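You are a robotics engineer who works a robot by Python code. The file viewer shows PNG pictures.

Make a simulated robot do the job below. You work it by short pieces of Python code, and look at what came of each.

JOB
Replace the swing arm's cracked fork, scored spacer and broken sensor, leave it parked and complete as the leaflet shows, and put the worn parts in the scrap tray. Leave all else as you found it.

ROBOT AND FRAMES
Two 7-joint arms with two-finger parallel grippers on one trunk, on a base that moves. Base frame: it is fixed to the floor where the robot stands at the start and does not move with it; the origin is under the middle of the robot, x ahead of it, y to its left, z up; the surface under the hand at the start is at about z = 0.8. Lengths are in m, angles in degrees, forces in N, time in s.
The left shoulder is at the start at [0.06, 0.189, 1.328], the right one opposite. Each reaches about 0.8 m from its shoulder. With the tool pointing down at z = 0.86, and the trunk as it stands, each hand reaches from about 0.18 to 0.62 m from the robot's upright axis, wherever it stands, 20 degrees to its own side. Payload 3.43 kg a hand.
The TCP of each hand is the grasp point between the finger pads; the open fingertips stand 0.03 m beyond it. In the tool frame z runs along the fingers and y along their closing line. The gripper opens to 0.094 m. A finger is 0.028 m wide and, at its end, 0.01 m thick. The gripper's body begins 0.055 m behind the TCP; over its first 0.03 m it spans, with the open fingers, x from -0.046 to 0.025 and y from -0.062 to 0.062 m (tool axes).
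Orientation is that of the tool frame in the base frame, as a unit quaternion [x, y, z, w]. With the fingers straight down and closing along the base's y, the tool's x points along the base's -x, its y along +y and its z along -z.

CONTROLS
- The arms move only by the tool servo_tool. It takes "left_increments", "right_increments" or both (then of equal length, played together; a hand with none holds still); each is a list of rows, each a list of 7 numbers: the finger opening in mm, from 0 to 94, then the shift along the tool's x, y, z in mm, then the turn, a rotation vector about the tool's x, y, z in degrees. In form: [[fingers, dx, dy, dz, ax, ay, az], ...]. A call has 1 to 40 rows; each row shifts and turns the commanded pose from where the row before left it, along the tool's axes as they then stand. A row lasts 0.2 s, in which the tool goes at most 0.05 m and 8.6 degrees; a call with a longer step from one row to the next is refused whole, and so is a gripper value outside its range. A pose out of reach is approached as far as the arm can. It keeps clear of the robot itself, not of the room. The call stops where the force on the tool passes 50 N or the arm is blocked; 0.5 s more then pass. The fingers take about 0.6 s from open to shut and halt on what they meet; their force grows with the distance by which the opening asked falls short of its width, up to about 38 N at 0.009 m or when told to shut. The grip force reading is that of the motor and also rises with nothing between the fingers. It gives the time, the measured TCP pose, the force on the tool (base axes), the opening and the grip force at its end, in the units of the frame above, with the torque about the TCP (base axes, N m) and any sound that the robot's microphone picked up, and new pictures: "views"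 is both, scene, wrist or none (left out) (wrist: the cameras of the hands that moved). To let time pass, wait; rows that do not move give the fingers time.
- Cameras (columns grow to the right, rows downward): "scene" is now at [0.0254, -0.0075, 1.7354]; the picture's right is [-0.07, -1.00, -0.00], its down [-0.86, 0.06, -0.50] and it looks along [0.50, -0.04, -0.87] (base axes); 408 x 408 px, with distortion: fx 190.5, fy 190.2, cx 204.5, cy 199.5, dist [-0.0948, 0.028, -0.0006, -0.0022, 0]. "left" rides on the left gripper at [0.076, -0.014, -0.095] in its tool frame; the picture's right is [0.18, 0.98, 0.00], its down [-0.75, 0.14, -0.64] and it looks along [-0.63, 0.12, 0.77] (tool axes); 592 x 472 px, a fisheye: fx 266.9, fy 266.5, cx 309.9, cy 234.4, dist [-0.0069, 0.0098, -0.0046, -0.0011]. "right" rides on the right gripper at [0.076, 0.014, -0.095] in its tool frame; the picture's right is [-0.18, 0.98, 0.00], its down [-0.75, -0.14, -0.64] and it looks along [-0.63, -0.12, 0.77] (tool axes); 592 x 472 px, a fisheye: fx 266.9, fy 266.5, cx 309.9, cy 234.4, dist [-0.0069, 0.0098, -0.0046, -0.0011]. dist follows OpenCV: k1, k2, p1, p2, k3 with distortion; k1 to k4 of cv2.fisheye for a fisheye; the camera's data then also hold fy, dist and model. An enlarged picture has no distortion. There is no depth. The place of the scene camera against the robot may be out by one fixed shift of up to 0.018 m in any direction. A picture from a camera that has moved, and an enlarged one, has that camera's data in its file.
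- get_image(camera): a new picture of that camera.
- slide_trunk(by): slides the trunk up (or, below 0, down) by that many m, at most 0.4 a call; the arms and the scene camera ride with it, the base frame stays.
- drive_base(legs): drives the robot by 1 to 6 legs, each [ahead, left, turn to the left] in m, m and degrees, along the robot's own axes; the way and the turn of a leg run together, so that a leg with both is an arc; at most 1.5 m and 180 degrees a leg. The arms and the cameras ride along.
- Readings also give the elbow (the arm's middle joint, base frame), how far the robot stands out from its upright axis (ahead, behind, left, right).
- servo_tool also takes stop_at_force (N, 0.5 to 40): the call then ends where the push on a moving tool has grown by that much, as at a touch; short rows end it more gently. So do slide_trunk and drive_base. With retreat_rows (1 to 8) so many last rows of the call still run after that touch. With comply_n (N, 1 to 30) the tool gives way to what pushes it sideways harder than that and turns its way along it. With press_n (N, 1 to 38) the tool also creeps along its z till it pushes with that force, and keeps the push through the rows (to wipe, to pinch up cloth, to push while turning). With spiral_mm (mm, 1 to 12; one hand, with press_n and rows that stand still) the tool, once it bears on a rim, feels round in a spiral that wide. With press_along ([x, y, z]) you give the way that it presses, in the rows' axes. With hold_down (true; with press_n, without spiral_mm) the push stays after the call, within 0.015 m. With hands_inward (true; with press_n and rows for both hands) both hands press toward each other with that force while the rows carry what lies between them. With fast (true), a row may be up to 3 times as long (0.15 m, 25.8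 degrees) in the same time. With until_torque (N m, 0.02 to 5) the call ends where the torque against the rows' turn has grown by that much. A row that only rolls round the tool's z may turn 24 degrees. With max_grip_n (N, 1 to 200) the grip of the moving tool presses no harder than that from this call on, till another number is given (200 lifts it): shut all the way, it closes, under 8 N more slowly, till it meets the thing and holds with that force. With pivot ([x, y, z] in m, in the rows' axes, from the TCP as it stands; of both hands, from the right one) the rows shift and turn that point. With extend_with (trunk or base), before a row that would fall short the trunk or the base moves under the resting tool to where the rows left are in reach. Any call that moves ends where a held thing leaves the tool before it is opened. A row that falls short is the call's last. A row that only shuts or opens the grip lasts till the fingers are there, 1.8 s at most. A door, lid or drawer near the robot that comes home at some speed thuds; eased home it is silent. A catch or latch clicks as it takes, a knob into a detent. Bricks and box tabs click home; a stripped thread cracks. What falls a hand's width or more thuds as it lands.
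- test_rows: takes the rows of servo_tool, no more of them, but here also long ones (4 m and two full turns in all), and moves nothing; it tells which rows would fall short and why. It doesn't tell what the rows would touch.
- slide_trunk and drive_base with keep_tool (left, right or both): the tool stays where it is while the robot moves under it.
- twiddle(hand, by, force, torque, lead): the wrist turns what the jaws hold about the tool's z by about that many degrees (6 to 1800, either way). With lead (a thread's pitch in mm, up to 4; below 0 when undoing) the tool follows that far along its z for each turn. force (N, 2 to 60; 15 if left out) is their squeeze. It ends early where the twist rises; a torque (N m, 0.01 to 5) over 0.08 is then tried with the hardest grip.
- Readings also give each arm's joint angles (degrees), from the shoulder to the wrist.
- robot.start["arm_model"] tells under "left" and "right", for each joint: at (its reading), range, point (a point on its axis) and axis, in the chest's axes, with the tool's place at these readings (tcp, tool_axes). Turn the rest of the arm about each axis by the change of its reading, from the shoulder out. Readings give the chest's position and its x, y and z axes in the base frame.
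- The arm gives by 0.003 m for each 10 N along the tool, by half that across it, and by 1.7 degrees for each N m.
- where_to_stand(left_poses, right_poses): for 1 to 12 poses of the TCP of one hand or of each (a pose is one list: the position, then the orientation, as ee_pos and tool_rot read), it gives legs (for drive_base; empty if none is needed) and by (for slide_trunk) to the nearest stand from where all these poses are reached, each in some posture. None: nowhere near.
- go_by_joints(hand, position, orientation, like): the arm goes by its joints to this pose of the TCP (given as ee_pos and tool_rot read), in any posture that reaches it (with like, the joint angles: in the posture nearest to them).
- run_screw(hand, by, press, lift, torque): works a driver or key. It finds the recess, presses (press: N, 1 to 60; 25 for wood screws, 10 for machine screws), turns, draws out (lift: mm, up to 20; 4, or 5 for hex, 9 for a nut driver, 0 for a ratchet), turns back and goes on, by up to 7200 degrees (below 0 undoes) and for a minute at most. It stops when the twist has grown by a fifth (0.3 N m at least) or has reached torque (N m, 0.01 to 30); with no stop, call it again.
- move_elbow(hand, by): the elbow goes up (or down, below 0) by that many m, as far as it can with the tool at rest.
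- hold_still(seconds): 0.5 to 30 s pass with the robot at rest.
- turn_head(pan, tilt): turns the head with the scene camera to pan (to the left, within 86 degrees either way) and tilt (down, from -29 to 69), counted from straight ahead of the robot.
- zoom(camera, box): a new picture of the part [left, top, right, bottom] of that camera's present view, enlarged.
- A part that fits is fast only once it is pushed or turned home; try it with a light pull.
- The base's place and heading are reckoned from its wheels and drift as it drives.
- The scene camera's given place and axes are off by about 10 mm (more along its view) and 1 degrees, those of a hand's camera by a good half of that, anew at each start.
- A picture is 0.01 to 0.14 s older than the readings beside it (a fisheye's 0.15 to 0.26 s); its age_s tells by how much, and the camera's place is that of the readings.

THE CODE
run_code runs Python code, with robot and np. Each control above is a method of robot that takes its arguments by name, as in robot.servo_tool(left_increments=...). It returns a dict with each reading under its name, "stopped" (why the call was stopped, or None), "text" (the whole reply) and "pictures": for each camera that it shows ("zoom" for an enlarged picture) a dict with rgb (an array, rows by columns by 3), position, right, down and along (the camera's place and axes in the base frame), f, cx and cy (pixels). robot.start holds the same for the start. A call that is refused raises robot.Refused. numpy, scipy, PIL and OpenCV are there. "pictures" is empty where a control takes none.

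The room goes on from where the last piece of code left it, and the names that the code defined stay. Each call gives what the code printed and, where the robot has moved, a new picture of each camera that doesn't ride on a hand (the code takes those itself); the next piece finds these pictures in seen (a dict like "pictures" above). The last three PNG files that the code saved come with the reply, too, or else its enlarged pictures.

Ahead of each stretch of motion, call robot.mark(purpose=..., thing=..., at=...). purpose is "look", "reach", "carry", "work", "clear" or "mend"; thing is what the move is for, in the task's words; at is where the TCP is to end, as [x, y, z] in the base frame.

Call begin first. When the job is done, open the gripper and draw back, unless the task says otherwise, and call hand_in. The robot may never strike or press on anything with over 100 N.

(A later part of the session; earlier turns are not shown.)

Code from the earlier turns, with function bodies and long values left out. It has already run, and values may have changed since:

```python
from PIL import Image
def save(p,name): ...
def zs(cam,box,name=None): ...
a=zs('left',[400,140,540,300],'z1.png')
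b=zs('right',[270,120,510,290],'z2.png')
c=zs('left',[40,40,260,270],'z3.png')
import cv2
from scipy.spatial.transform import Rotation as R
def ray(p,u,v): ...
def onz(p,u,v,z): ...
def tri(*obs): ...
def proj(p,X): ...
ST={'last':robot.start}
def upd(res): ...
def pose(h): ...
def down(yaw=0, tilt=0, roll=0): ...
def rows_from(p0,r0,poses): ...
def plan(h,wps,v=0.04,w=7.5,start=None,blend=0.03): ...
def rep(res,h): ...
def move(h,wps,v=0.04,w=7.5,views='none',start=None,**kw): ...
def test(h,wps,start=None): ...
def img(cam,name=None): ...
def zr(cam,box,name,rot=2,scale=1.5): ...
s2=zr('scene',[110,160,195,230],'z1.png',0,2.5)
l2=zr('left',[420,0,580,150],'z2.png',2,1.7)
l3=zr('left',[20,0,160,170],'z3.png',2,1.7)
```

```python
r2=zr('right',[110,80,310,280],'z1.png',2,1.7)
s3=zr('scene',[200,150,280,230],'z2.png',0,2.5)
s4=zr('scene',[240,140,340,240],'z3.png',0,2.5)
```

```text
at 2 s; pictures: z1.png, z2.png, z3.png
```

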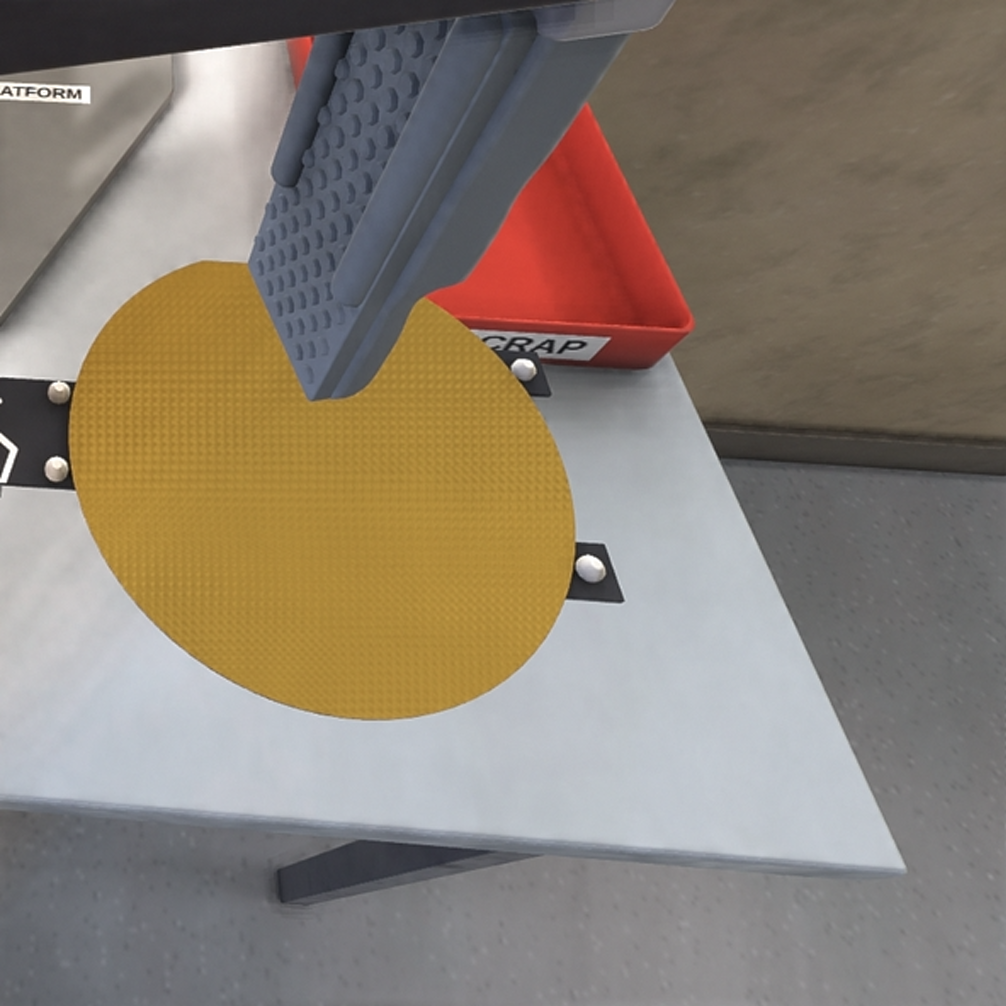

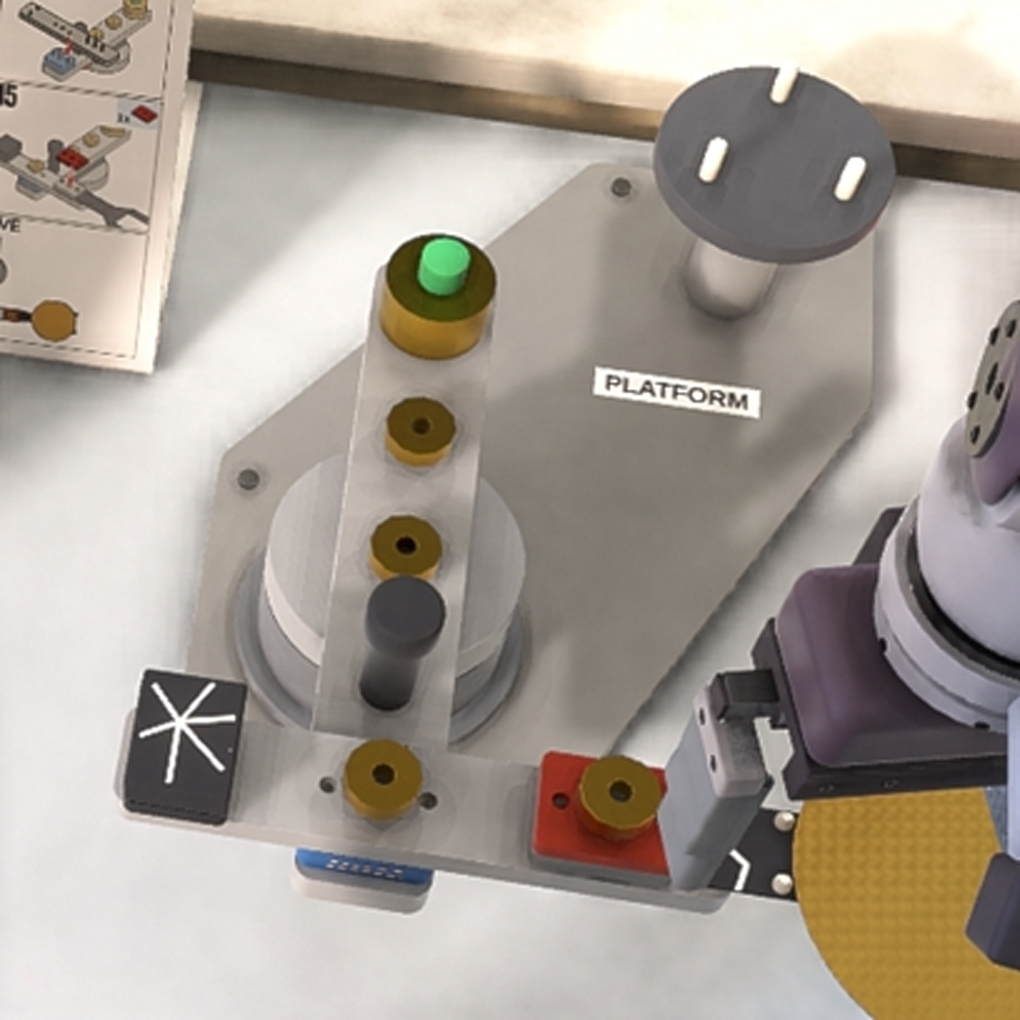

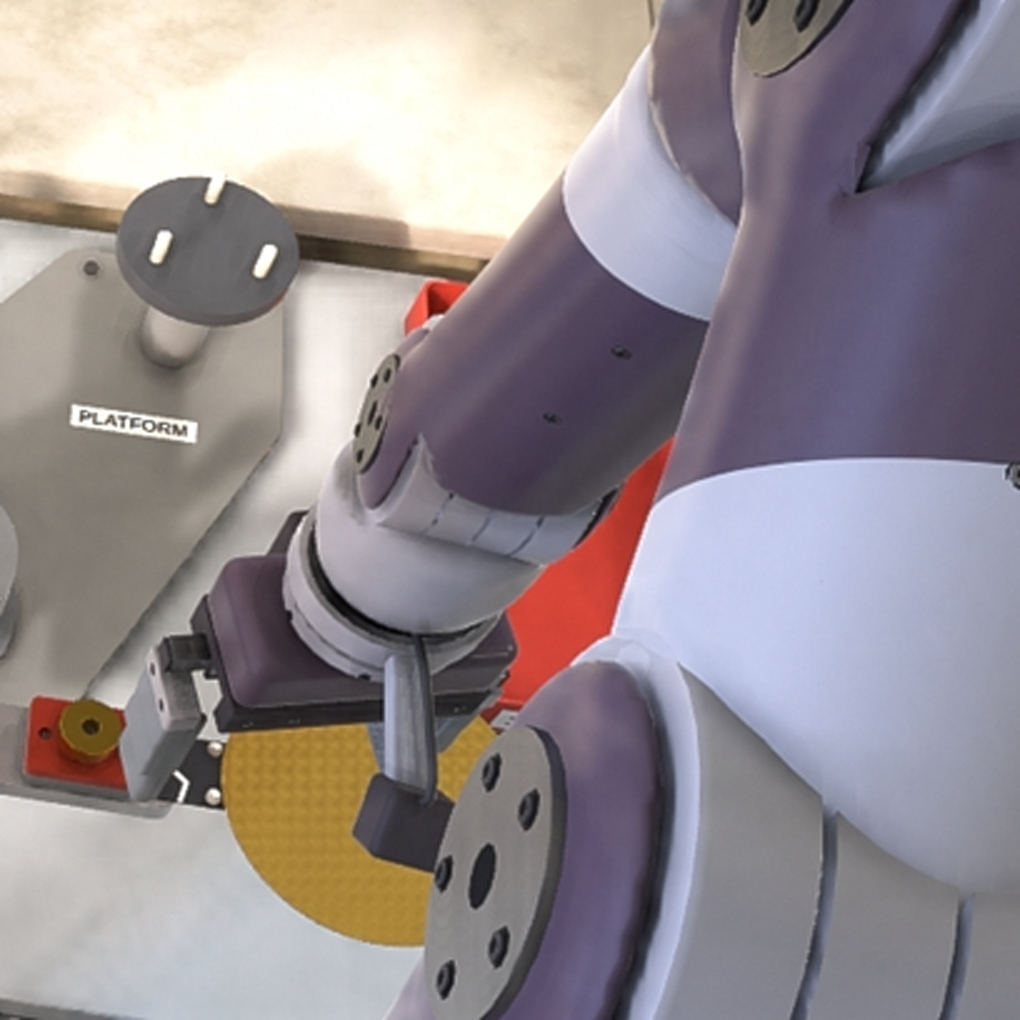

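```python
def disp(p,rot,scale):
    """camera dict for the displayed (rotated by 180 if rot==2, scaled) picture"""
    q=dict(p); H,W=p['rgb'].shape[:2]
    cx,cy=p['cx'],p['cy']
    if rot==2:
        cx,cy=W-1-cx,H-1-cy; q['right']=-np.array(p['right']); q['down']=-np.array(p['down'])
    q['cx']=(cx+.5)*scale-.5; q['cy']=(cy+.5)*scale-.5; q['f']=p['f']*scale
    if 'fy' in p: q['fy']=p['fy']*scale
    im=np.ascontiguousarray(np.rot90(p['rgb'],rot))
    q['rgb']=cv2.resize(im,None,fx=scale,fy=scale,interpolation=cv2.INTER_CUBIC)
    return q
r2d=disp(r2,2,1.7); s3d=disp(s3,0,2.5); s4d=disp(s4,0,2.5); s2d=disp(s2,0,2.5); l2d=disp(l2,2,1.7); l3d=disp(l3,2,1.7)
e1=onz(s2d,867,866,0.802); e2=onz(s2d,62,733,0.802); print('mat edge',e1,e2,np.degrees(np.arctan2(*(e2-e1)[[1,0]]))-90)
TH=-14.5
def uv(p): return R.from_euler('z',-TH,degrees=True).apply(p)
print('tray near right',uv(onz(r2d,650,366,0.8)),'rim',uv(onz(r2d,692,325,0.84)))
print('tray far left rim',uv(onz(s4d,425,283,0.84)), 'tray in c',uv(onz(c,222,519,0.84)),uv(onz(c,155,335,0.84)))
print('black',uv(onz(c,195,335,0.825)))
print('table corner',uv(onz(r2d,905,871,0.8)))
print('spacer',uv(onz(l2d,641,189,0.815)))
print('fork tip',uv(tri((l2d,571,554),(a,114,339))[0]),uv(tri((l2d,245,959),(a,175,281))[0]))
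print('fork root',uv(onz(a,334,408,0.83)))
print('white',uv(onz(s2d,779,452,0.8)))
print('pins',[uv(tri((s3d,*A),(l3d,*B))[0]) for A,B in [((718,143),(613,119)),((789,66),(572,75)),((855,161),(727,140))]])
print('green',uv(tri((s3d,445,258),(l3d,645,185))[0]))
print('wafer pins',[uv(tri((s3d,*A),(r2d,*B))[0]) for A,B in [((784,820),(58,391)),((782,884),(55,467))]])
print('wafer tips',uv(onz(r2d,590,568,0.97)),uv(onz(r2d,523,369,0.97)))
print('mid nut',uv(np.array([0.3829,-0.1457,1.0])))
```

```text
mat edge [0.4148 0.0843 0.802 ] [0.508  0.4549 0.802 ] -14.116031777003386
tray near right [ 0.5506 -0.5205  0.8   ] rim [ 0.5498 -0.5186  0.84  ]
tray far left rim [ 0.8548 -0.3438  0.84  ] tray in c [ 0.8325 -0.3463  0.84  ] [ 0.5288 -0.3364  0.84  ]
black [ 0.5154 -0.3072  0.825 ]
table corner [ 0.3389 -0.5321  0.8   ]
spacer [0.6314 0.5945 0.815 ]
fork tip [0.5284 0.5049 0.779 ] [0.4597 0.5049 0.78  ]
fork root [0.4826 0.6815 0.83  ]
white [0.5882 0.2814 0.8   ]
pins [array([ 0.7648, -0.1579,  0.9451]), array([ 0.8152, -0.1871,  0.9451]), array([ 0.7645, -0.2167,  0.9449])]
green [ 0.659  -0.0451  0.9741]
wafer pins [array([ 0.4809, -0.2136,  0.8685]), array([ 0.444 , -0.2117,  0.8802])]
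wafer tips [ 0.3795 -0.3505  0.97  ] [ 0.439  -0.3507  0.97  ]
mid nut [ 0.4072 -0.0452  1.    ]
at 2 s; pictures: none, as the robot has not moved
```

```python
def xy(u,v,z): return R.from_euler('z',TH,degrees=True).apply([u,v,z])
def P7(p,r): return [float(x) for x in p]+[float(x) for x in r.as_quat()]
def horiz(yaw,pitch=0,side=1):
    # fingers point along the heading yaw (pitch>0: downward); closing line upright; side=+1: tool y up
    z=R.from_euler('z',yaw,degrees=True).apply([np.cos(np.radians(pitch)),0,-np.sin(np.radians(pitch))])
    up=np.array([0,0,1.]); y=(up-z*(up@z)); y=y/np.linalg.norm(y)*side; x=np.cross(y,z)
    return R.from_matrix(np.c_[x,y,z])
LP=[P7(xy(0.63,0.595,0.835),down(TH)),P7(xy(0.63,0.595,0.92),down(TH)),P7(xy(0.48,0.68,0.85),down(TH+90)),P7(xy(0.41,-0.14,0.98),down(TH+90)),P7(xy(0.41,-0.14,1.08),down(TH+90)),P7(xy(0.41,-0.045,1.0),down(TH))]
RP=[P7(xy(0.59,-0.42,0.85),down(TH)),P7(xy(0.41,0.03,1.0),down(TH)),P7(xy(0.41,0.03,1.07),down(TH)),P7(xy(0.515,-0.31,0.84),down(TH)),P7(xy(0.36,-0.34,0.96),horiz(TH+45)),P7(xy(0.73,-0.24,0.95),horiz(TH+45))]
w=robot.where_to_stand(left_poses=LP,right_poses=RP); print(w['text'])
```

```text
legs: [[0.225, 0.0, 0.0], [0.0, 0.0, -30.0]]
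by: -0.2
at 2 s; pictures: scene
```

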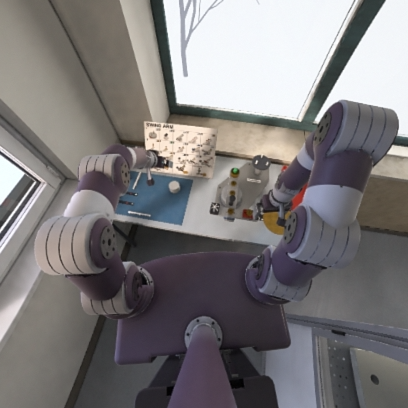

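```python
from scipy.optimize import least_squares
AM=robot.start['arm_model']
def fk(h,q,links=False):
    m=AM[h]; Rm=np.eye(3); t=np.zeros(3); pts=[]
    for i in range(7):
        ax=np.array(m['axis'][i]); ax=ax/np.linalg.norm(ax); pt=np.array(m['point'][i])
        pts.append(Rm@pt+t)
        Ri=R.from_rotvec(ax*np.radians(q[i]-m['at'][i])).as_matrix()
        t=t+Rm@(pt-Ri@pt); Rm=Rm@Ri
    p=Rm@np.array(m['tcp'])+t; A=Rm@np.array(m['tool_axes']).T
    if links: return p,A,pts
    return p,A
def ik(h,p,r,chest,head,q0=None,margin=3,n=6):
    Rc=R.from_euler('z',head,degrees=True); pl=Rc.inv().apply(np.array(p)-chest); rl=(Rc.inv()*r)
    rg=np.array(AM[h]['range']); lo=rg[:,0]+margin; hi=rg[:,1]-margin
    def f(q):
        pp,A=fk(h,q); return np.r_[(pp-pl)*1000,(R.from_matrix(A)*rl.inv()).as_rotvec(degrees=True)*3]
    best=None; rng=np.random.default_rng(0)
    for k in range(n):
        qi=np.array(q0 if q0 is not None else AM[h]['at']) if k==0 else rng.uniform(lo,hi)
        s=least_squares(f,np.clip(qi,lo+.1,hi-.1),bounds=(lo,hi),max_nfev=60)
        if best is None or s.cost<best.cost-1e-3: best=s
        if best.cost<0.05: break
    return best.x,np.sqrt(2*best.cost)
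s=ST['last']; pp,A=fk('left',s['left_joint angles']); print(pp+np.array(s['chest position']),s['left_ee_pos'])
for (u,v,hd,z) in [(0.13,0.13,TH,1.2),(0.15,0.13,TH,1.2)]:
    print('stand',u,v,hd,z)
    ch=xy(u,v,z)
    for h,PP in (('left',LP),('right',RP)):
        for P in PP:
            q,e=ik(h,P[:3],R.from_quat(P[3:]),ch,hd,n=3); print(h,uv(P[:3]),q.round(0),round(e,1))
```

```text
[0.5973 0.1525 1.1026] [0.599, 0.1531, 1.1003]
stand 0.13 0.13 -14.5 1.2
left [0.63  0.595 0.835] [ 32.  67.  41.  20.  -0.  52. -32.] 0.0
left [0.63  0.595 0.92 ] [ 32.  75. -17.  77.  -0.  44. -32.] 0.0
left [0.48 0.68 0.85] [51. 67.  4. 81. -0. 27. 39.] 0.0
left [ 0.41 -0.14  0.98] [-64.  61.  -8.  79.   0.  47. 154.] 0.0
left [ 0.41 -0.14  1.08] [-64.  51. -12.  86.   0.  52. 154.] 13.1
left [ 0.41  -0.045  1.   ] [-59.  39.   8.  97.   0.  36.  59.] 0.0
right [ 0.59 -0.42  0.85] [ 42.  93. -23.  63.  -0.  47. -42.] 0.0
right [0.41 0.03 1.  ] [-22.   7.  32. 128.   0.  13.  21.] 0.0
right [0.41 0.03 1.07] [-22. -12.  37. 123.   0.  32.  21.] 0.0
right [ 0.515 -0.31   0.84 ] [ 38.  43.  49.  62.  -0.  25. -38.] 0.0
right [ 0.36 -0.34  0.96] [ 84.  64. -12. 126.  62.  52. -91.] 128.0
right [ 0.73 -0.24  0.95] [ 40.  90.  19.  26. -86. -86. 135.] 0.0
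stand 0.15 0.13 -14.5 1.2
left [0.63  0.595 0.835] [ 33.  74.   6.  64.  -0.  36. -33.] 0.0
left [0.63  0.595 0.92 ] [ 33.  59.  12.  67.  -0.  42. -33.] 0.0
left [0.48 0.68 0.85] [53. 65.  7. 83. -0. 25. 37.] 0.0
left [ 0.41 -0.14  0.98] [-66.  43.  30.  56.   0.  51. 156.] 0.0
left [ 0.41 -0.14  1.08] [-66.  50. -12.  87.   0.  52. 156.] 10.6
left [ 0.41  -0.045  1.   ] [-61.  38.   9.  99.   0.  34.  61.] 0.0
right [ 0.59 -0.42  0.85] [ 44.  77.   4.  57.  -0.  43. -43.] 0.0
right [0.41 0.03 1.  ] [-23.  16.  16. 142.   1.   6.  23.] 0.0
right [0.41 0.03 1.07] [-23.   4.   8. 144.   0.  24.  23.] 0.0
right [ 0.515 -0.31   0.84 ] [ 39.  41.  51.  66.  -0.  23. -39.] 0.0
right [ 0.36 -0.34  0.96] [ 87.  64. -12. 126.  59.  52. -92.] 127.9
right [ 0.73 -0.24  0.95] [ 41.  85.  40.   5. -87. -87. 140.] 0.0
at 2 s; pictures: none, as the robot has not moved
```

```python
import time
t0=time.time()
def ikh(h,p,r,ch,hd):
    best=None
    for q0 in ([60,90,20,70,-60,-90,90],[60,90,20,70,-60,-90,-90],[60,80,20,90,-20,-100,0]):
        q,e=ik(h,p,r,ch,hd,q0=q0,n=1)
        if best is None or e<best[1]: best=(q,e)
        if e<0.5: break
    return best
for z in (1.33,):
  ch=xy(0.13,0.13,z)
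  for yaw in (0,20,40,60,75,90):
    for side in (1,-1):
        d=np.array([np.cos(np.radians(yaw)),np.sin(np.radians(yaw))])
        o=[]
        for cc in ((0.41,-0.29,0.96),(0.78,-0.187,0.95)):
            p=xy(cc[0]-0.082*d[0],cc[1]-0.082*d[1],cc[2])
            q,e=ikh('right',p,horiz(TH+yaw,0,side),ch,TH); o.append((q.round(0),round(e,1)))
        print(z,yaw,side,*o)
print(time.time()-t0)
```

```text
1.33 0 1 (array([ 106.,   88.,   30.,   77., -105.,  -86.,   75.]), np.float64(0.1)) (array([ 23.,  95.,  20.,  63., -23., -88.,  91.]), np.float64(0.0))
1.33 0 -1 (array([ 106.,   80.,   49.,   62., -106.,  -87., -100.]), np.float64(0.0)) (array([ 23.,  84.,  58.,  24., -24., -77., -84.]), np.float64(0.0))
1.33 20 1 (array([  98.,   91.,   24.,   63., -118.,  -91.,   92.]), np.float64(0.3)) (array([ 35., 104.,   8.,  52., -56., -81., 103.]), np.float64(0.0))
1.33 20 -1 (array([  98.,   87.,   36.,   53., -118.,  -92.,  -85.]), np.float64(0.0)) (array([ 35., 103.,  11.,  50., -56., -81., -77.]), np.float64(0.0))
1.33 40 1 (array([  90.,  119.,  -23.,   64., -128., -102.,  105.]), np.float64(0.1)) (array([ 40., 128., -12.,  20., -82., -79., 134.]), np.float64(15.5))
1.33 40 -1 (array([  90.,  101.,   24.,   28., -127., -108.,  -68.]), np.float64(4.0)) (array([ 40., 128., -12.,  20., -82., -79., -46.]), np.float64(15.4))
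1.33 60 1 (array([  82.,  118.,  -12.,   38., -135., -112.,  115.]), np.float64(19.4)) (array([ 40., 123., -12.,  20., -94., -81., 139.]), np.float64(67.7))
1.33 60 -1 (array([  82.,  118.,  -12.,   38., -135., -112.,  -65.]), np.float64(19.3)) (array([ 40., 123., -12.,  20., -94., -81., -41.]), np.float64(67.6))
1.33 75 1 (array([  76.,  116.,  -12.,   37., -141., -112.,  114.]), np.float64(45.3)) (array([  39.,  120.,  -12.,   20., -102.,  -82.,  141.]), np.float64(107.9))
1.33 75 -1 (array([  76.,  116.,  -12.,   37., -141., -112.,  -66.]), np.float64(45.2)) (array([  39.,  120.,  -12.,   20., -102.,  -82.,  -39.]), np.float64(107.8))
1.33 90 1 (array([  69.,  113.,  -12.,   36., -149., -112.,  110.]), np.float64(67.9)) (array([  38.,  117.,  -12.,   20., -109.,  -83.,  140.]), np.float64(147.4))
1.33 90 -1 (array([  69.,  113.,  -12.,   36., -149., -112.,  -70.]), np.float64(67.9)) (array([  38.,  117.,  -12.,   20., -109.,  -83.,  -40.]), np.float64(147.3))
3.875070571899414
at 2 s; pictures: none, as the robot has not moved
```

```python
robot.mark(purpose='reach',thing='swing arm',at=[float(x) for x in xy(0.433,-0.152,1.118)])
res=upd(robot.drive_base(legs=[[0.145,0.112,-14.5]],keep_tool='left'))
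print(res['text'])
R1=img('right','r1.png'); L2=img('left','l2.png')
```

```text
time: 4.2
left_ee_pos: [0.5986, 0.1558, 1.1005]
left_tool_rot: [0.123, 0.943, -0.041, 0.308]
left_force: [0.0, -0.7, -0.5]
left_wrist_torque: [-0.02, 0.05, -0.02]
left_grip_width: 0.0941
left_grip_force: 0.0
left_joint angles: [-0.8, -8.1, 96.5, 52.5, 57.5, 5.6, -63.7]
left_elbow: [0.2796, 0.2089, 1.4528]
right_ee_pos: [0.3387, -0.2663, 1.1189]
right_tool_rot: [0.054, 0.999, 0.0, -0.001]
right_force: [-0.2, -0.5, -0.1]
right_wrist_torque: [0.01, 0.0, 0.0]
right_grip_width: 0.0938
right_grip_force: 0.0
right_joint angles: [20.8, 14.2, 25.8, 127.7, 0.1, 12.4, -20.9]
right_elbow: [0.2563, -0.2215, 1.5808]
trunk travel left (down, up): [-0.9, 0.09]
robot x, y, heading: [0.068, 0.0463, -6.1]
stands out: [0.553, 0.263, 0.267, 0.343]
chest position: [0.0699, 0.0468, 1.3264]
chest axes: [[0.9941, -0.1086, -0.0016], [0.1086, 0.9941, -0.0001], [0.0016, -0.0001, 1.0]]
head pan, tilt: [-4.2, 60.0]
cut short: leg 1
at 4 s; pictures: scene, r1.png, l2.png
```

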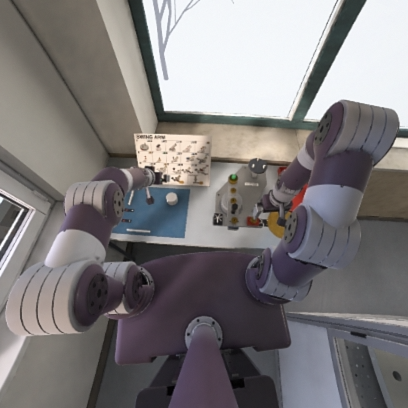

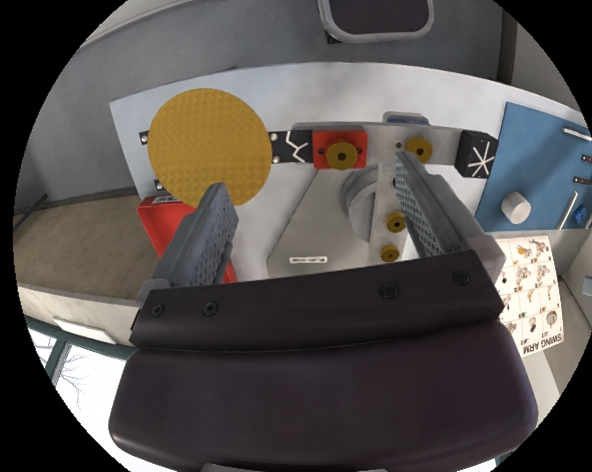

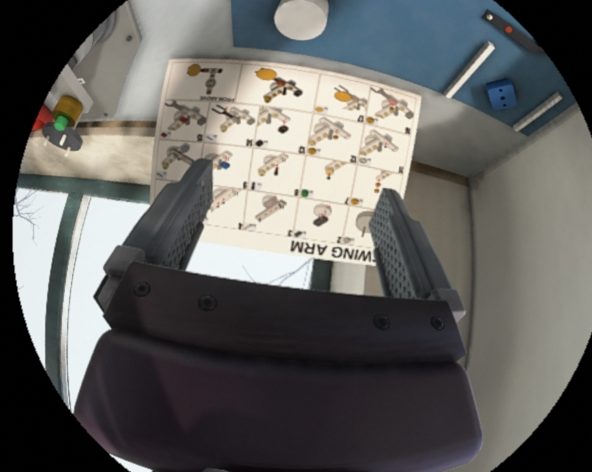

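```python
def Z(cam,box,name=None,rot=None,scale=None):
    p=zs(cam,box)
    if rot is None: rot=0 if cam=='scene' else 2
    if scale is None: scale=2.5 if cam=='scene' else 1.7
    q=disp(p,rot,scale)
    q['tcp']={h:pose(h) for h in ('left','right')}; q['cam']=cam
    if name: save(q,name)
    return q
R1a=Z('right',[130,70,380,230]); R1b=Z('right',[300,95,510,275])
res=upd(robot.drive_base(legs=[[0.080,0.062,-8.4]]))
print(res['text'])
R2=img('right','r2.png'); L3=img('left','l3.png')
S5=Z('scene',[200,150,320,270],'z1.png')
```

```text
time: 6.0
left_ee_pos: [0.7016, 0.1237, 1.1003]
left_tool_rot: [0.19, 0.931, -0.064, 0.305]
left_force: [-0.3, 0.4, 1.2]
left_wrist_torque: [0.01, -0.01, 0.01]
left_grip_width: 0.0941
left_grip_force: 0.2
left_joint angles: [-0.8, -8.1, 96.5, 52.6, 57.5, 5.6, -63.7]
left_elbow: [0.3973, 0.2262, 1.4553]
right_ee_pos: [0.3845, -0.2558, 1.1181]
right_tool_rot: [0.125, 0.992, 0.0, -0.001]
right_force: [-0.4, 0.1, -0.1]
right_wrist_torque: [-0.03, 0.01, 0.03]
right_grip_width: 0.0938
right_grip_force: 0.0
right_joint angles: [20.8, 14.1, 25.8, 127.7, 0.1, 12.4, -20.9]
right_elbow: [0.3078, -0.2015, 1.5813]
trunk travel left (down, up): [-0.9, 0.09]
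robot x, y, heading: [0.1583, 0.0925, -14.6]
stands out: [0.553, 0.248, 0.256, 0.343]
chest position: [0.1614, 0.0908, 1.328]
chest axes: [[0.9684, -0.2496, -0.002], [0.2496, 0.9684, -0.0001], [0.002, -0.0004, 1.0]]
head pan, tilt: [-4.2, 60.0]
at 6 s; pictures: scene, r2.png, l3.png, z1.png
```

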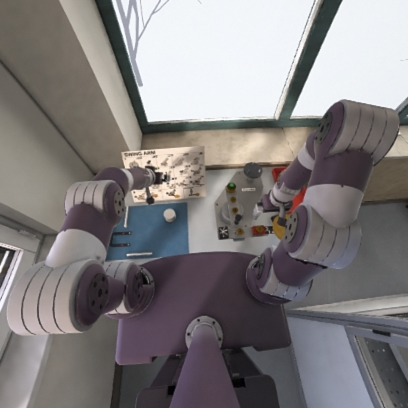

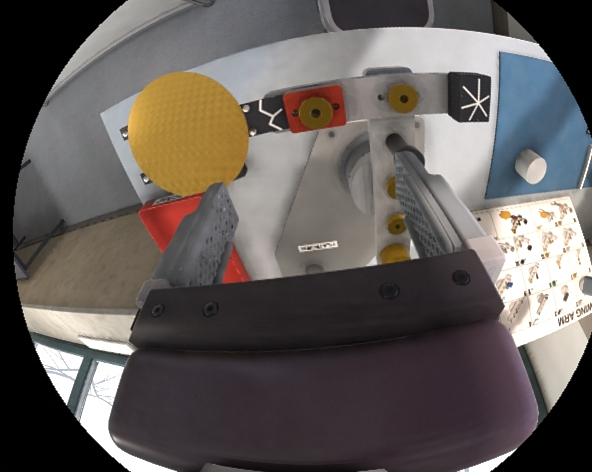

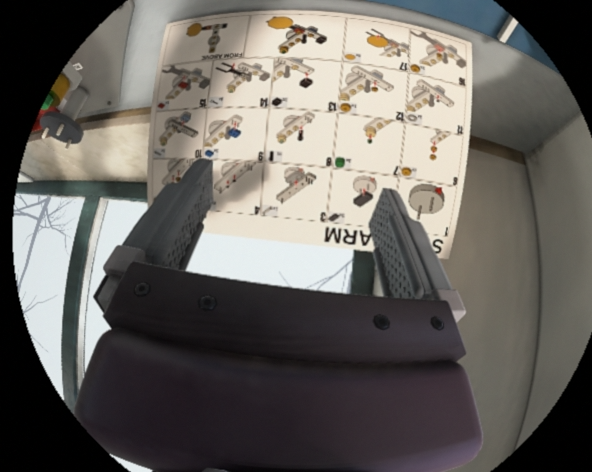

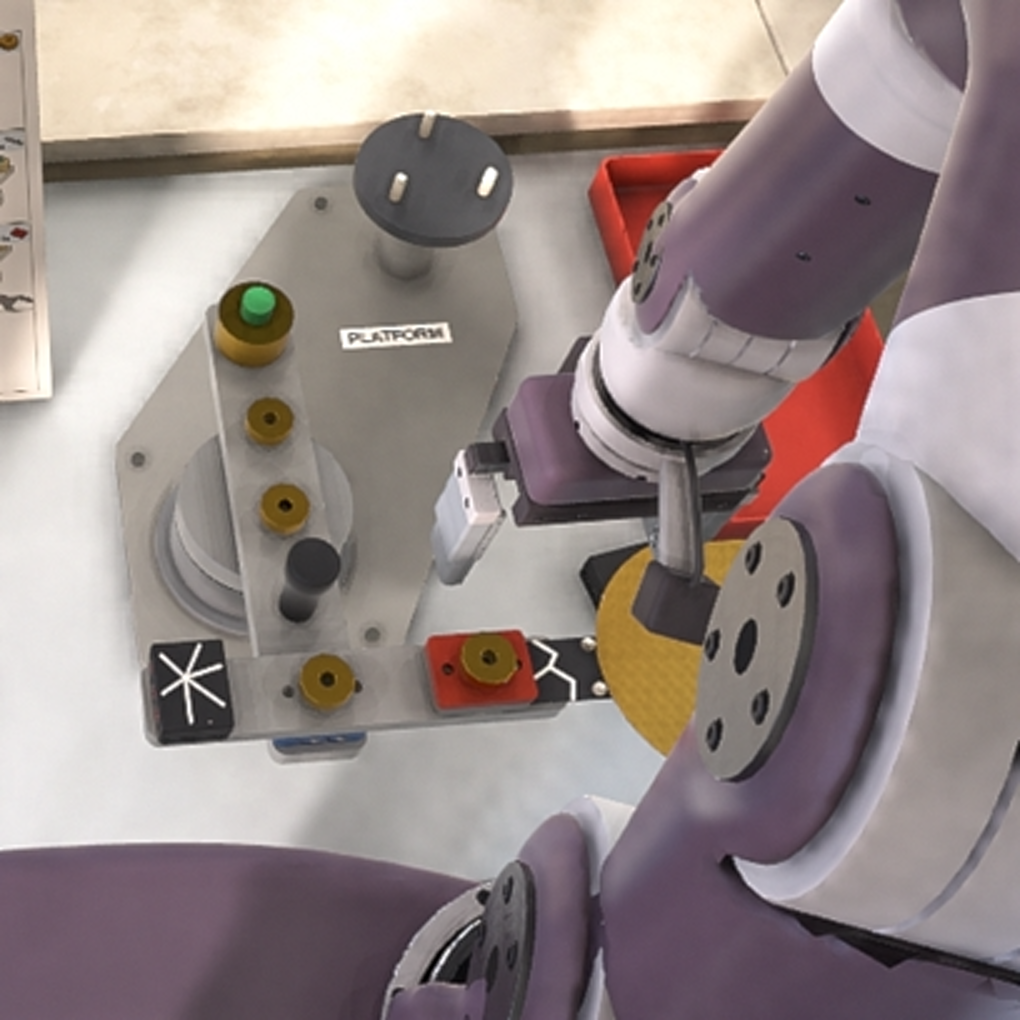

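```python
R2a=Z('right',[105,55,295,215],'z1.png'); R2b=Z('right',[240,55,430,175],'z2.png'); R2c=Z('right',[350,50,510,150],'z3.png')
```

```text
at 6 s; pictures: z1.png, z2.png, z3.png
```

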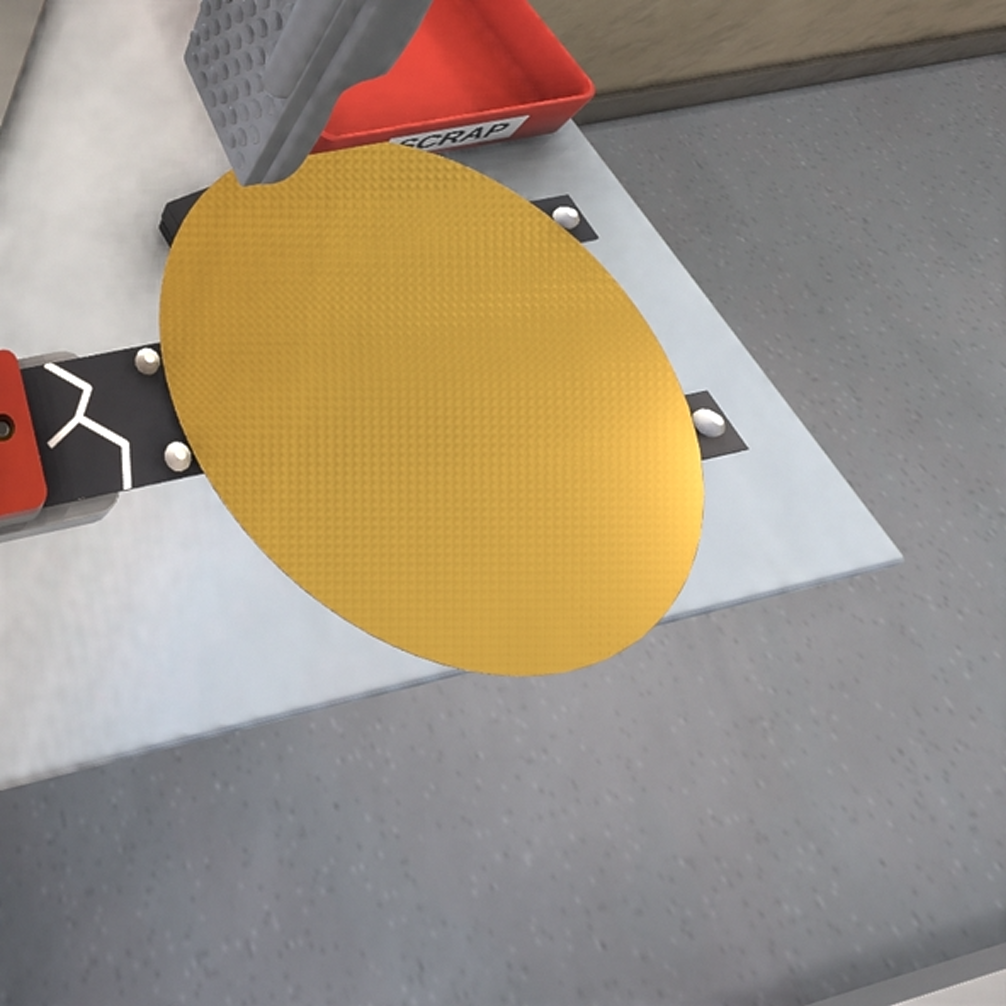

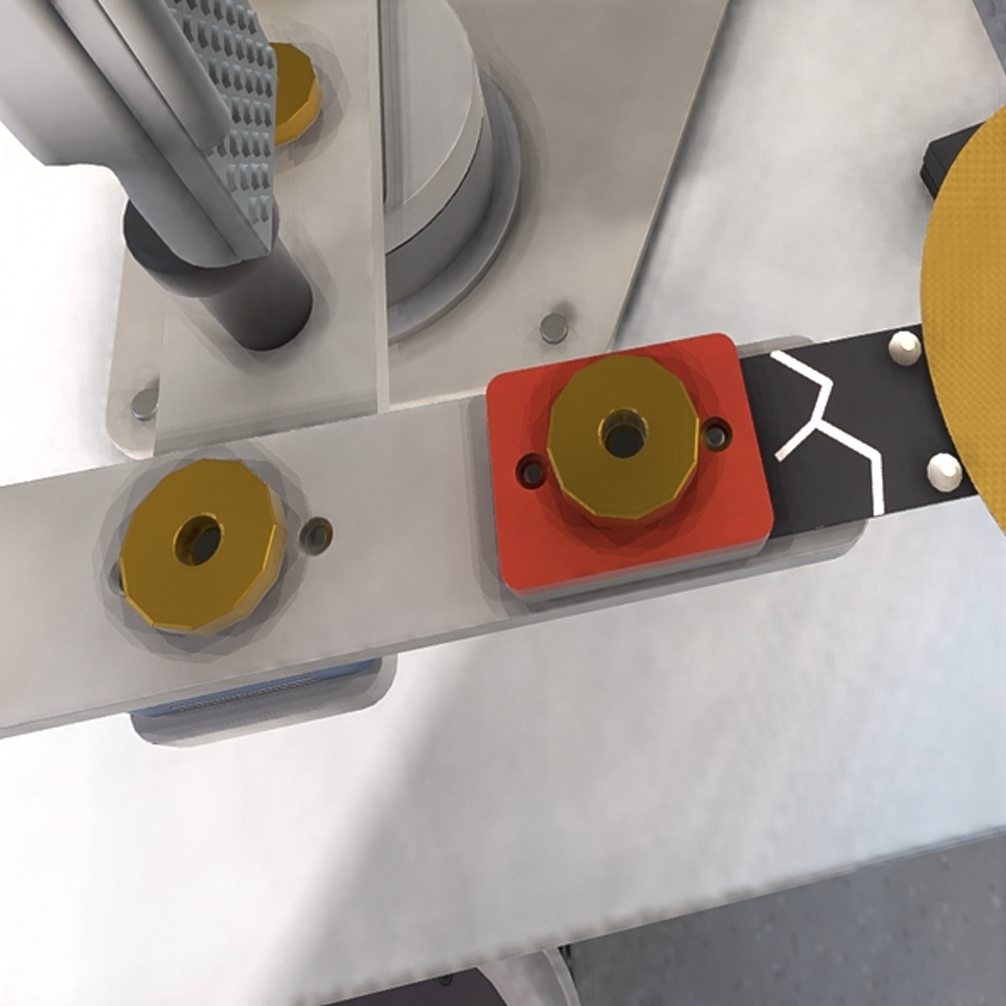

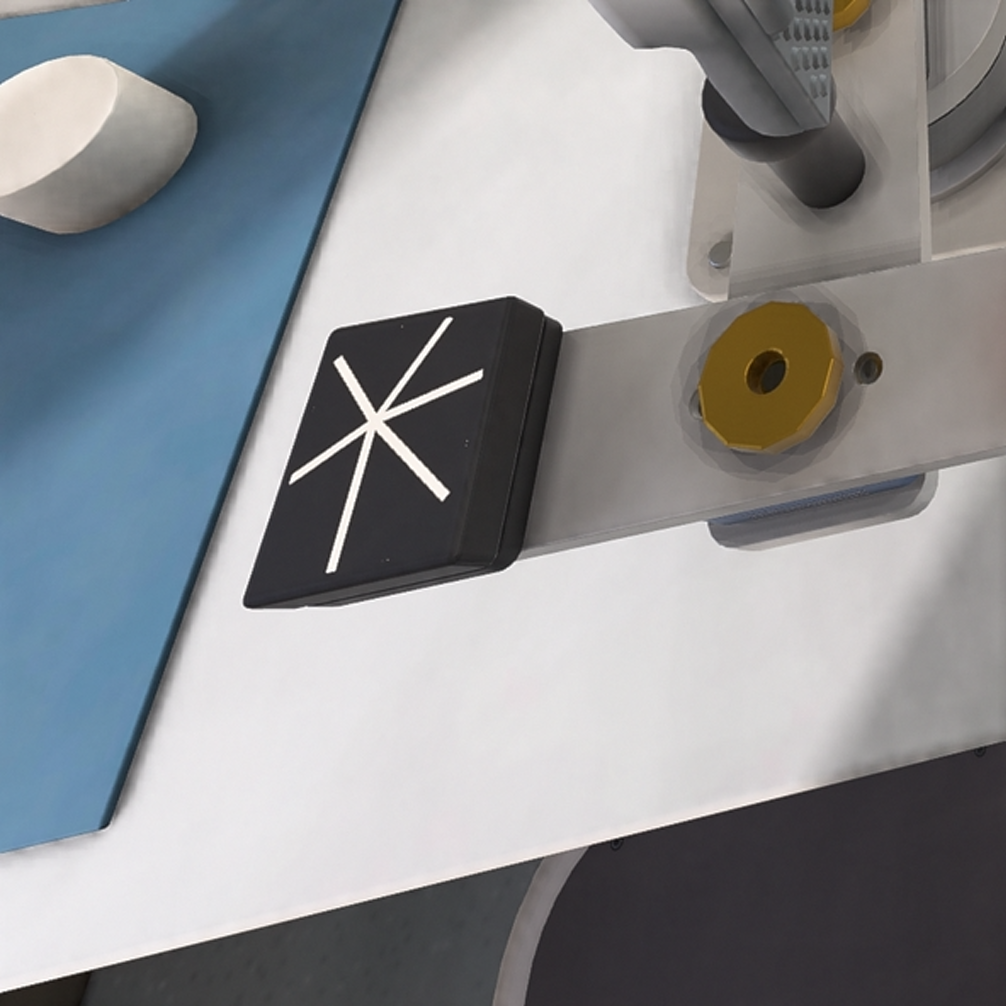

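```python
save(R1a,'z1.png'); save(R1b,'z2.png'); save(disp(b,2,1.7),'z3.png')
```

```text
at 6 s; pictures: z1.png, z2.png, z3.png
```

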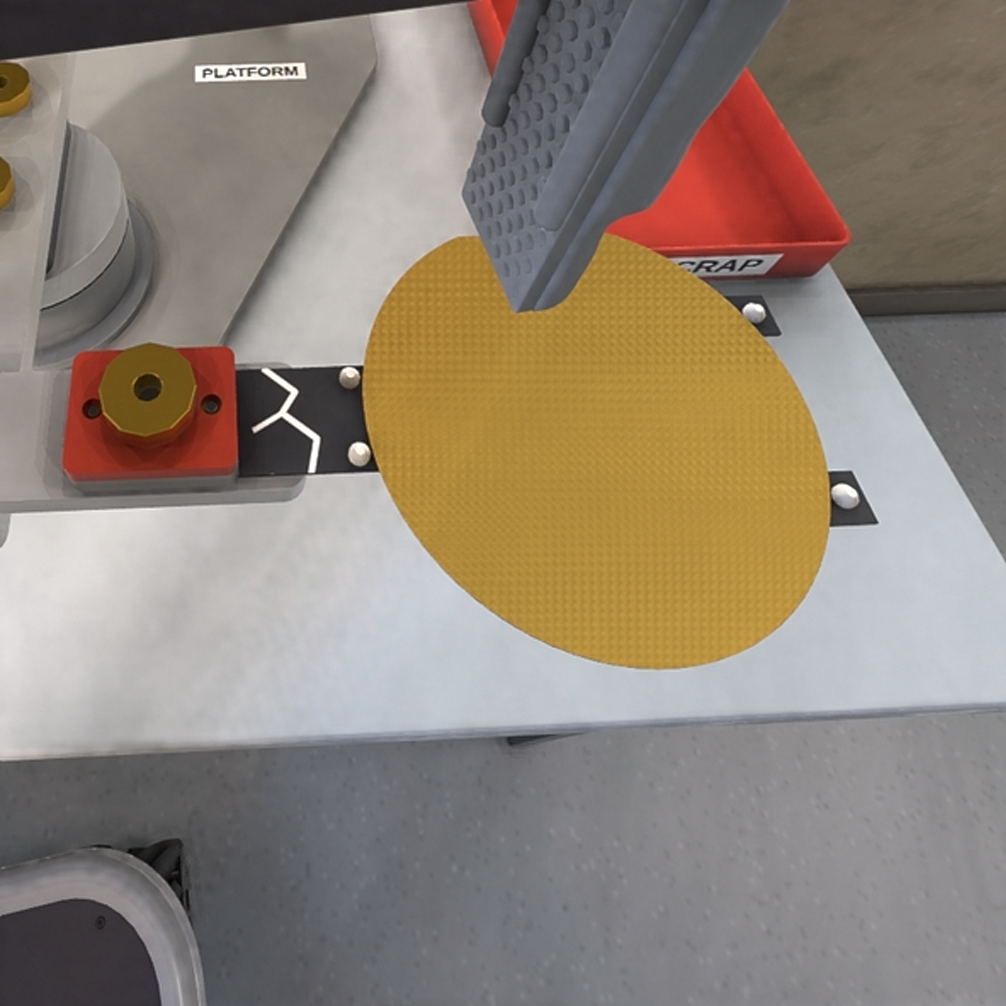

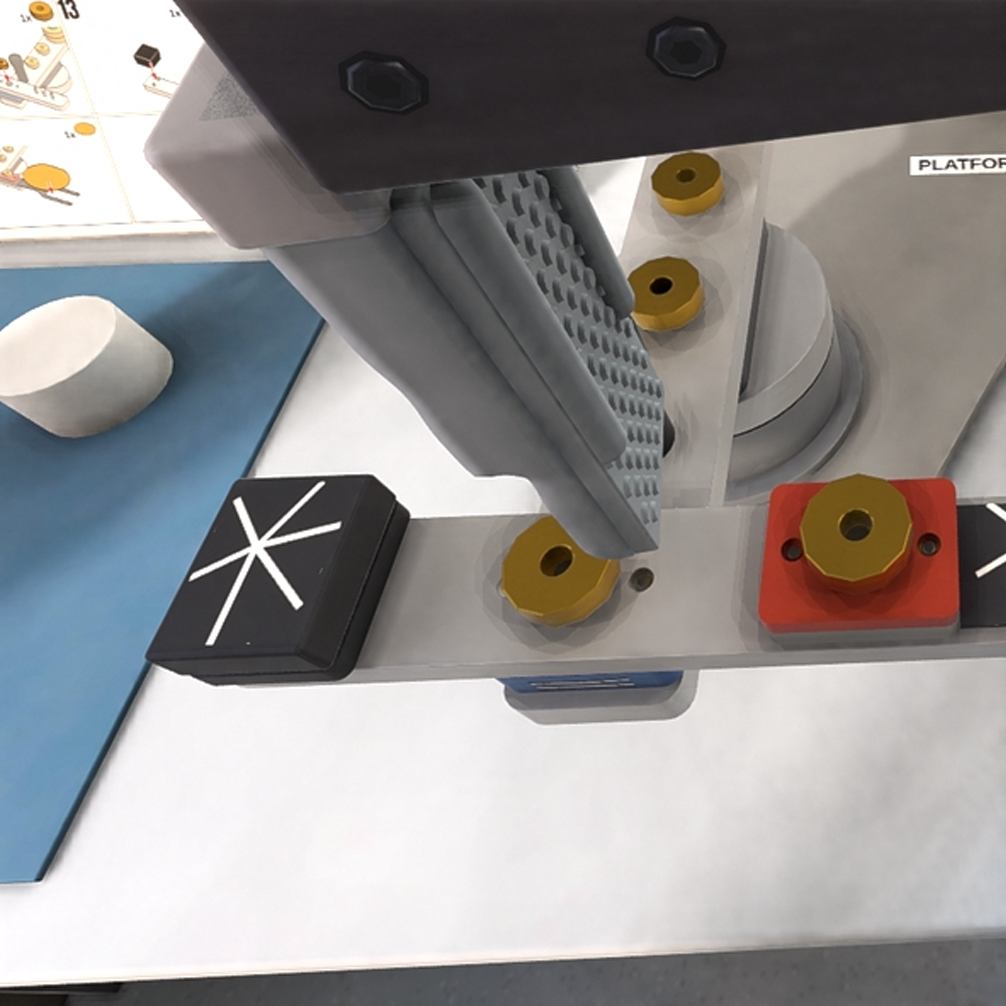

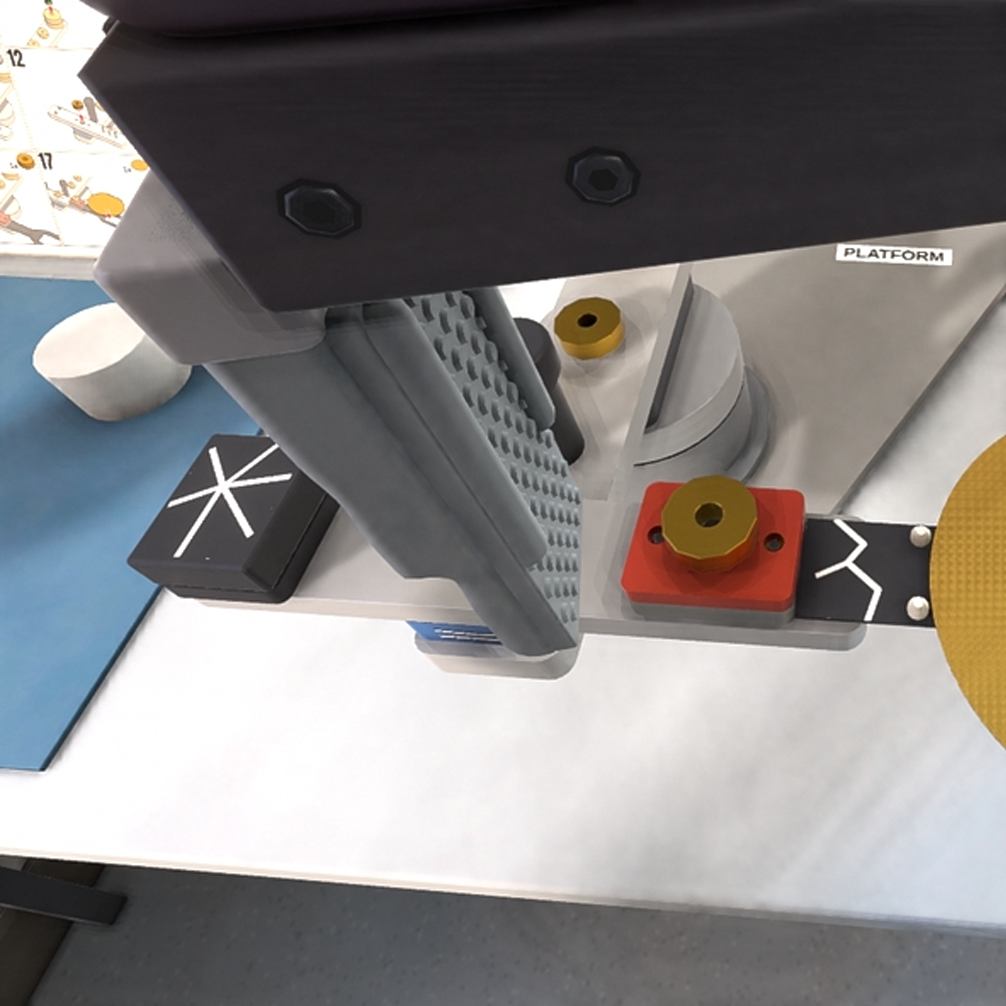

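```python
bd=disp(b,2,1.7)
def T(name,*obs):
    x,e=tri(*[(p,u,v) for p,(u,v) in obs]); print(name,'uv',uv(x),e); return x
T('pin far',(R2b,(904,347)),(R1a,(349,377)),(bd,(920,535)))
T('pin near',(R2b,(944,471)),(R1a,(359,453)),(bd,(917,607)))
T('tip far',(R2a,(566,215)),(R1a,(754,312)),(r2d,(523,369)))
T('tip near',(R2a,(709,421)),(R1a,(845,495)),(r2d,(590,568)))
T('crack',(R2b,(817,424)),(R1a,(284,413)),(bd,(848,563)))
T('fork nut',(R2b,(623,433)),(R1b,(855,524)),(bd,(709,515)))
T('mid nut',(R2b,(198,538)),(R1b,(557,560)))
T('clamp hole R',(R2b,(716,435)),(R1b,(929,544)),(bd,(774,542)))
T('clamp hole L',(R2b,(531,472)),(R1b,(792,549)))
T('bar hole R',(R2b,(316,535)),(R1b,(642,578)))
T('star',(R2c,(375,420)),(R1b,(257,546)),(bd,(223,485)))
T('mat',(R2c,(106,827)),(R1b,(40,880)),(bd,(45,769)))
T('table corner',(R2a,(902,558)),(r2d,(905,871)))
T('tray',(R2a,(595,91)),(R1a,(851,239)),(r2d,(693,324)))
print('with scene'); 
T('fork nut',(R2b,(623,433)),(S5,(488,657))); T('star',(R2c,(375,420)),(S5,(186,678)))
```

```text
pin far uv [ 0.4317 -0.2098  0.9525] [0.6, 1.0, 0.5]
pin near uv [ 0.4054 -0.2096  0.9533] [0.6, 1.0, 0.4]
tip far uv [ 0.4509 -0.3619  0.9519] [1.1, 1.0, 0.6]
tip near uv [ 0.3864 -0.3609  0.9529] [0.9, 1.0, 0.5]
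crack uv [ 0.4198 -0.1861  0.9523] [0.4, 0.9, 0.5]
fork nut uv [ 0.4187 -0.1432  0.9808] [0.6, 1.3, 0.8]
mid nut uv [ 0.4172 -0.06    0.9699] [0.4, 0.4]
clamp hole R uv [ 0.4184 -0.1623  0.9663] [0.5, 1.2, 0.7]
clamp hole L uv [ 0.4163 -0.1246  0.9735] [0.4, 0.4]
bar hole R uv [ 0.4168 -0.0791  0.9554] [0.4, 0.4]
star uv [0.4222 0.0191 0.9746] [0.4, 1.1, 1.2]
mat uv [0.3696 0.1771 0.8018] [0.4, 1.5, 1.7]
table corner uv [ 0.3403 -0.5392  0.792 ] [0.7, 0.7]
tray uv [ 0.5517 -0.5206  0.8381] [0.7, 0.9, 0.3]
with scene
fork nut uv [ 0.4321 -0.1414  0.9572] [8.1, 8.1]
star uv [0.4291 0.0243 0.97  ] [6.0, 6.0]
at 6 s; pictures: none, as the robot has not moved
```

```python
FL=Z('left',[170,140,420,290],'z1.png'); FR=Z('right',[190,130,440,280],'z2.png')
im=R2a['rgb'].astype(int)
hsv=cv2.cvtColor(R2a['rgb'].astype(np.uint8),cv2.COLOR_RGB2HSV)
m=((hsv[...,0]>12)&(hsv[...,0]<30)&(hsv[...,1]>110)).astype(np.uint8)
cn=max(cv2.findContours(m,cv2.RETR_EXTERNAL,cv2.CHAIN_APPROX_NONE)[0],key=len)[:,0]
def fitc(P,thr=0.001):
    c0=P.mean(0); s=least_squares(lambda x:np.linalg.norm(P-x[:2],axis=1)-x[2],[c0[0],c0[1],np.linalg.norm(P-c0,axis=1).mean()],loss='cauchy',f_scale=thr/3)
    return s.x,np.median(np.abs(s.fun))
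for z in (0.945,0.951,0.957):
    P=np.array([uv(onz(R2a,u,v,z))[:2] for u,v in cn[::5]]); print(z,fitc(P))
```

```text
0.945 (array([ 0.4202, -0.2935,  0.0772]), np.float64(0.00017617093069519085))
0.951 (array([ 0.4188, -0.29  ,  0.0754]), np.float64(0.0001728714310674645))
0.957 (array([ 0.4175, -0.2865,  0.0737]), np.float64(0.00016952713565432376))
at 6 s; pictures: z1.png, z2.png
```

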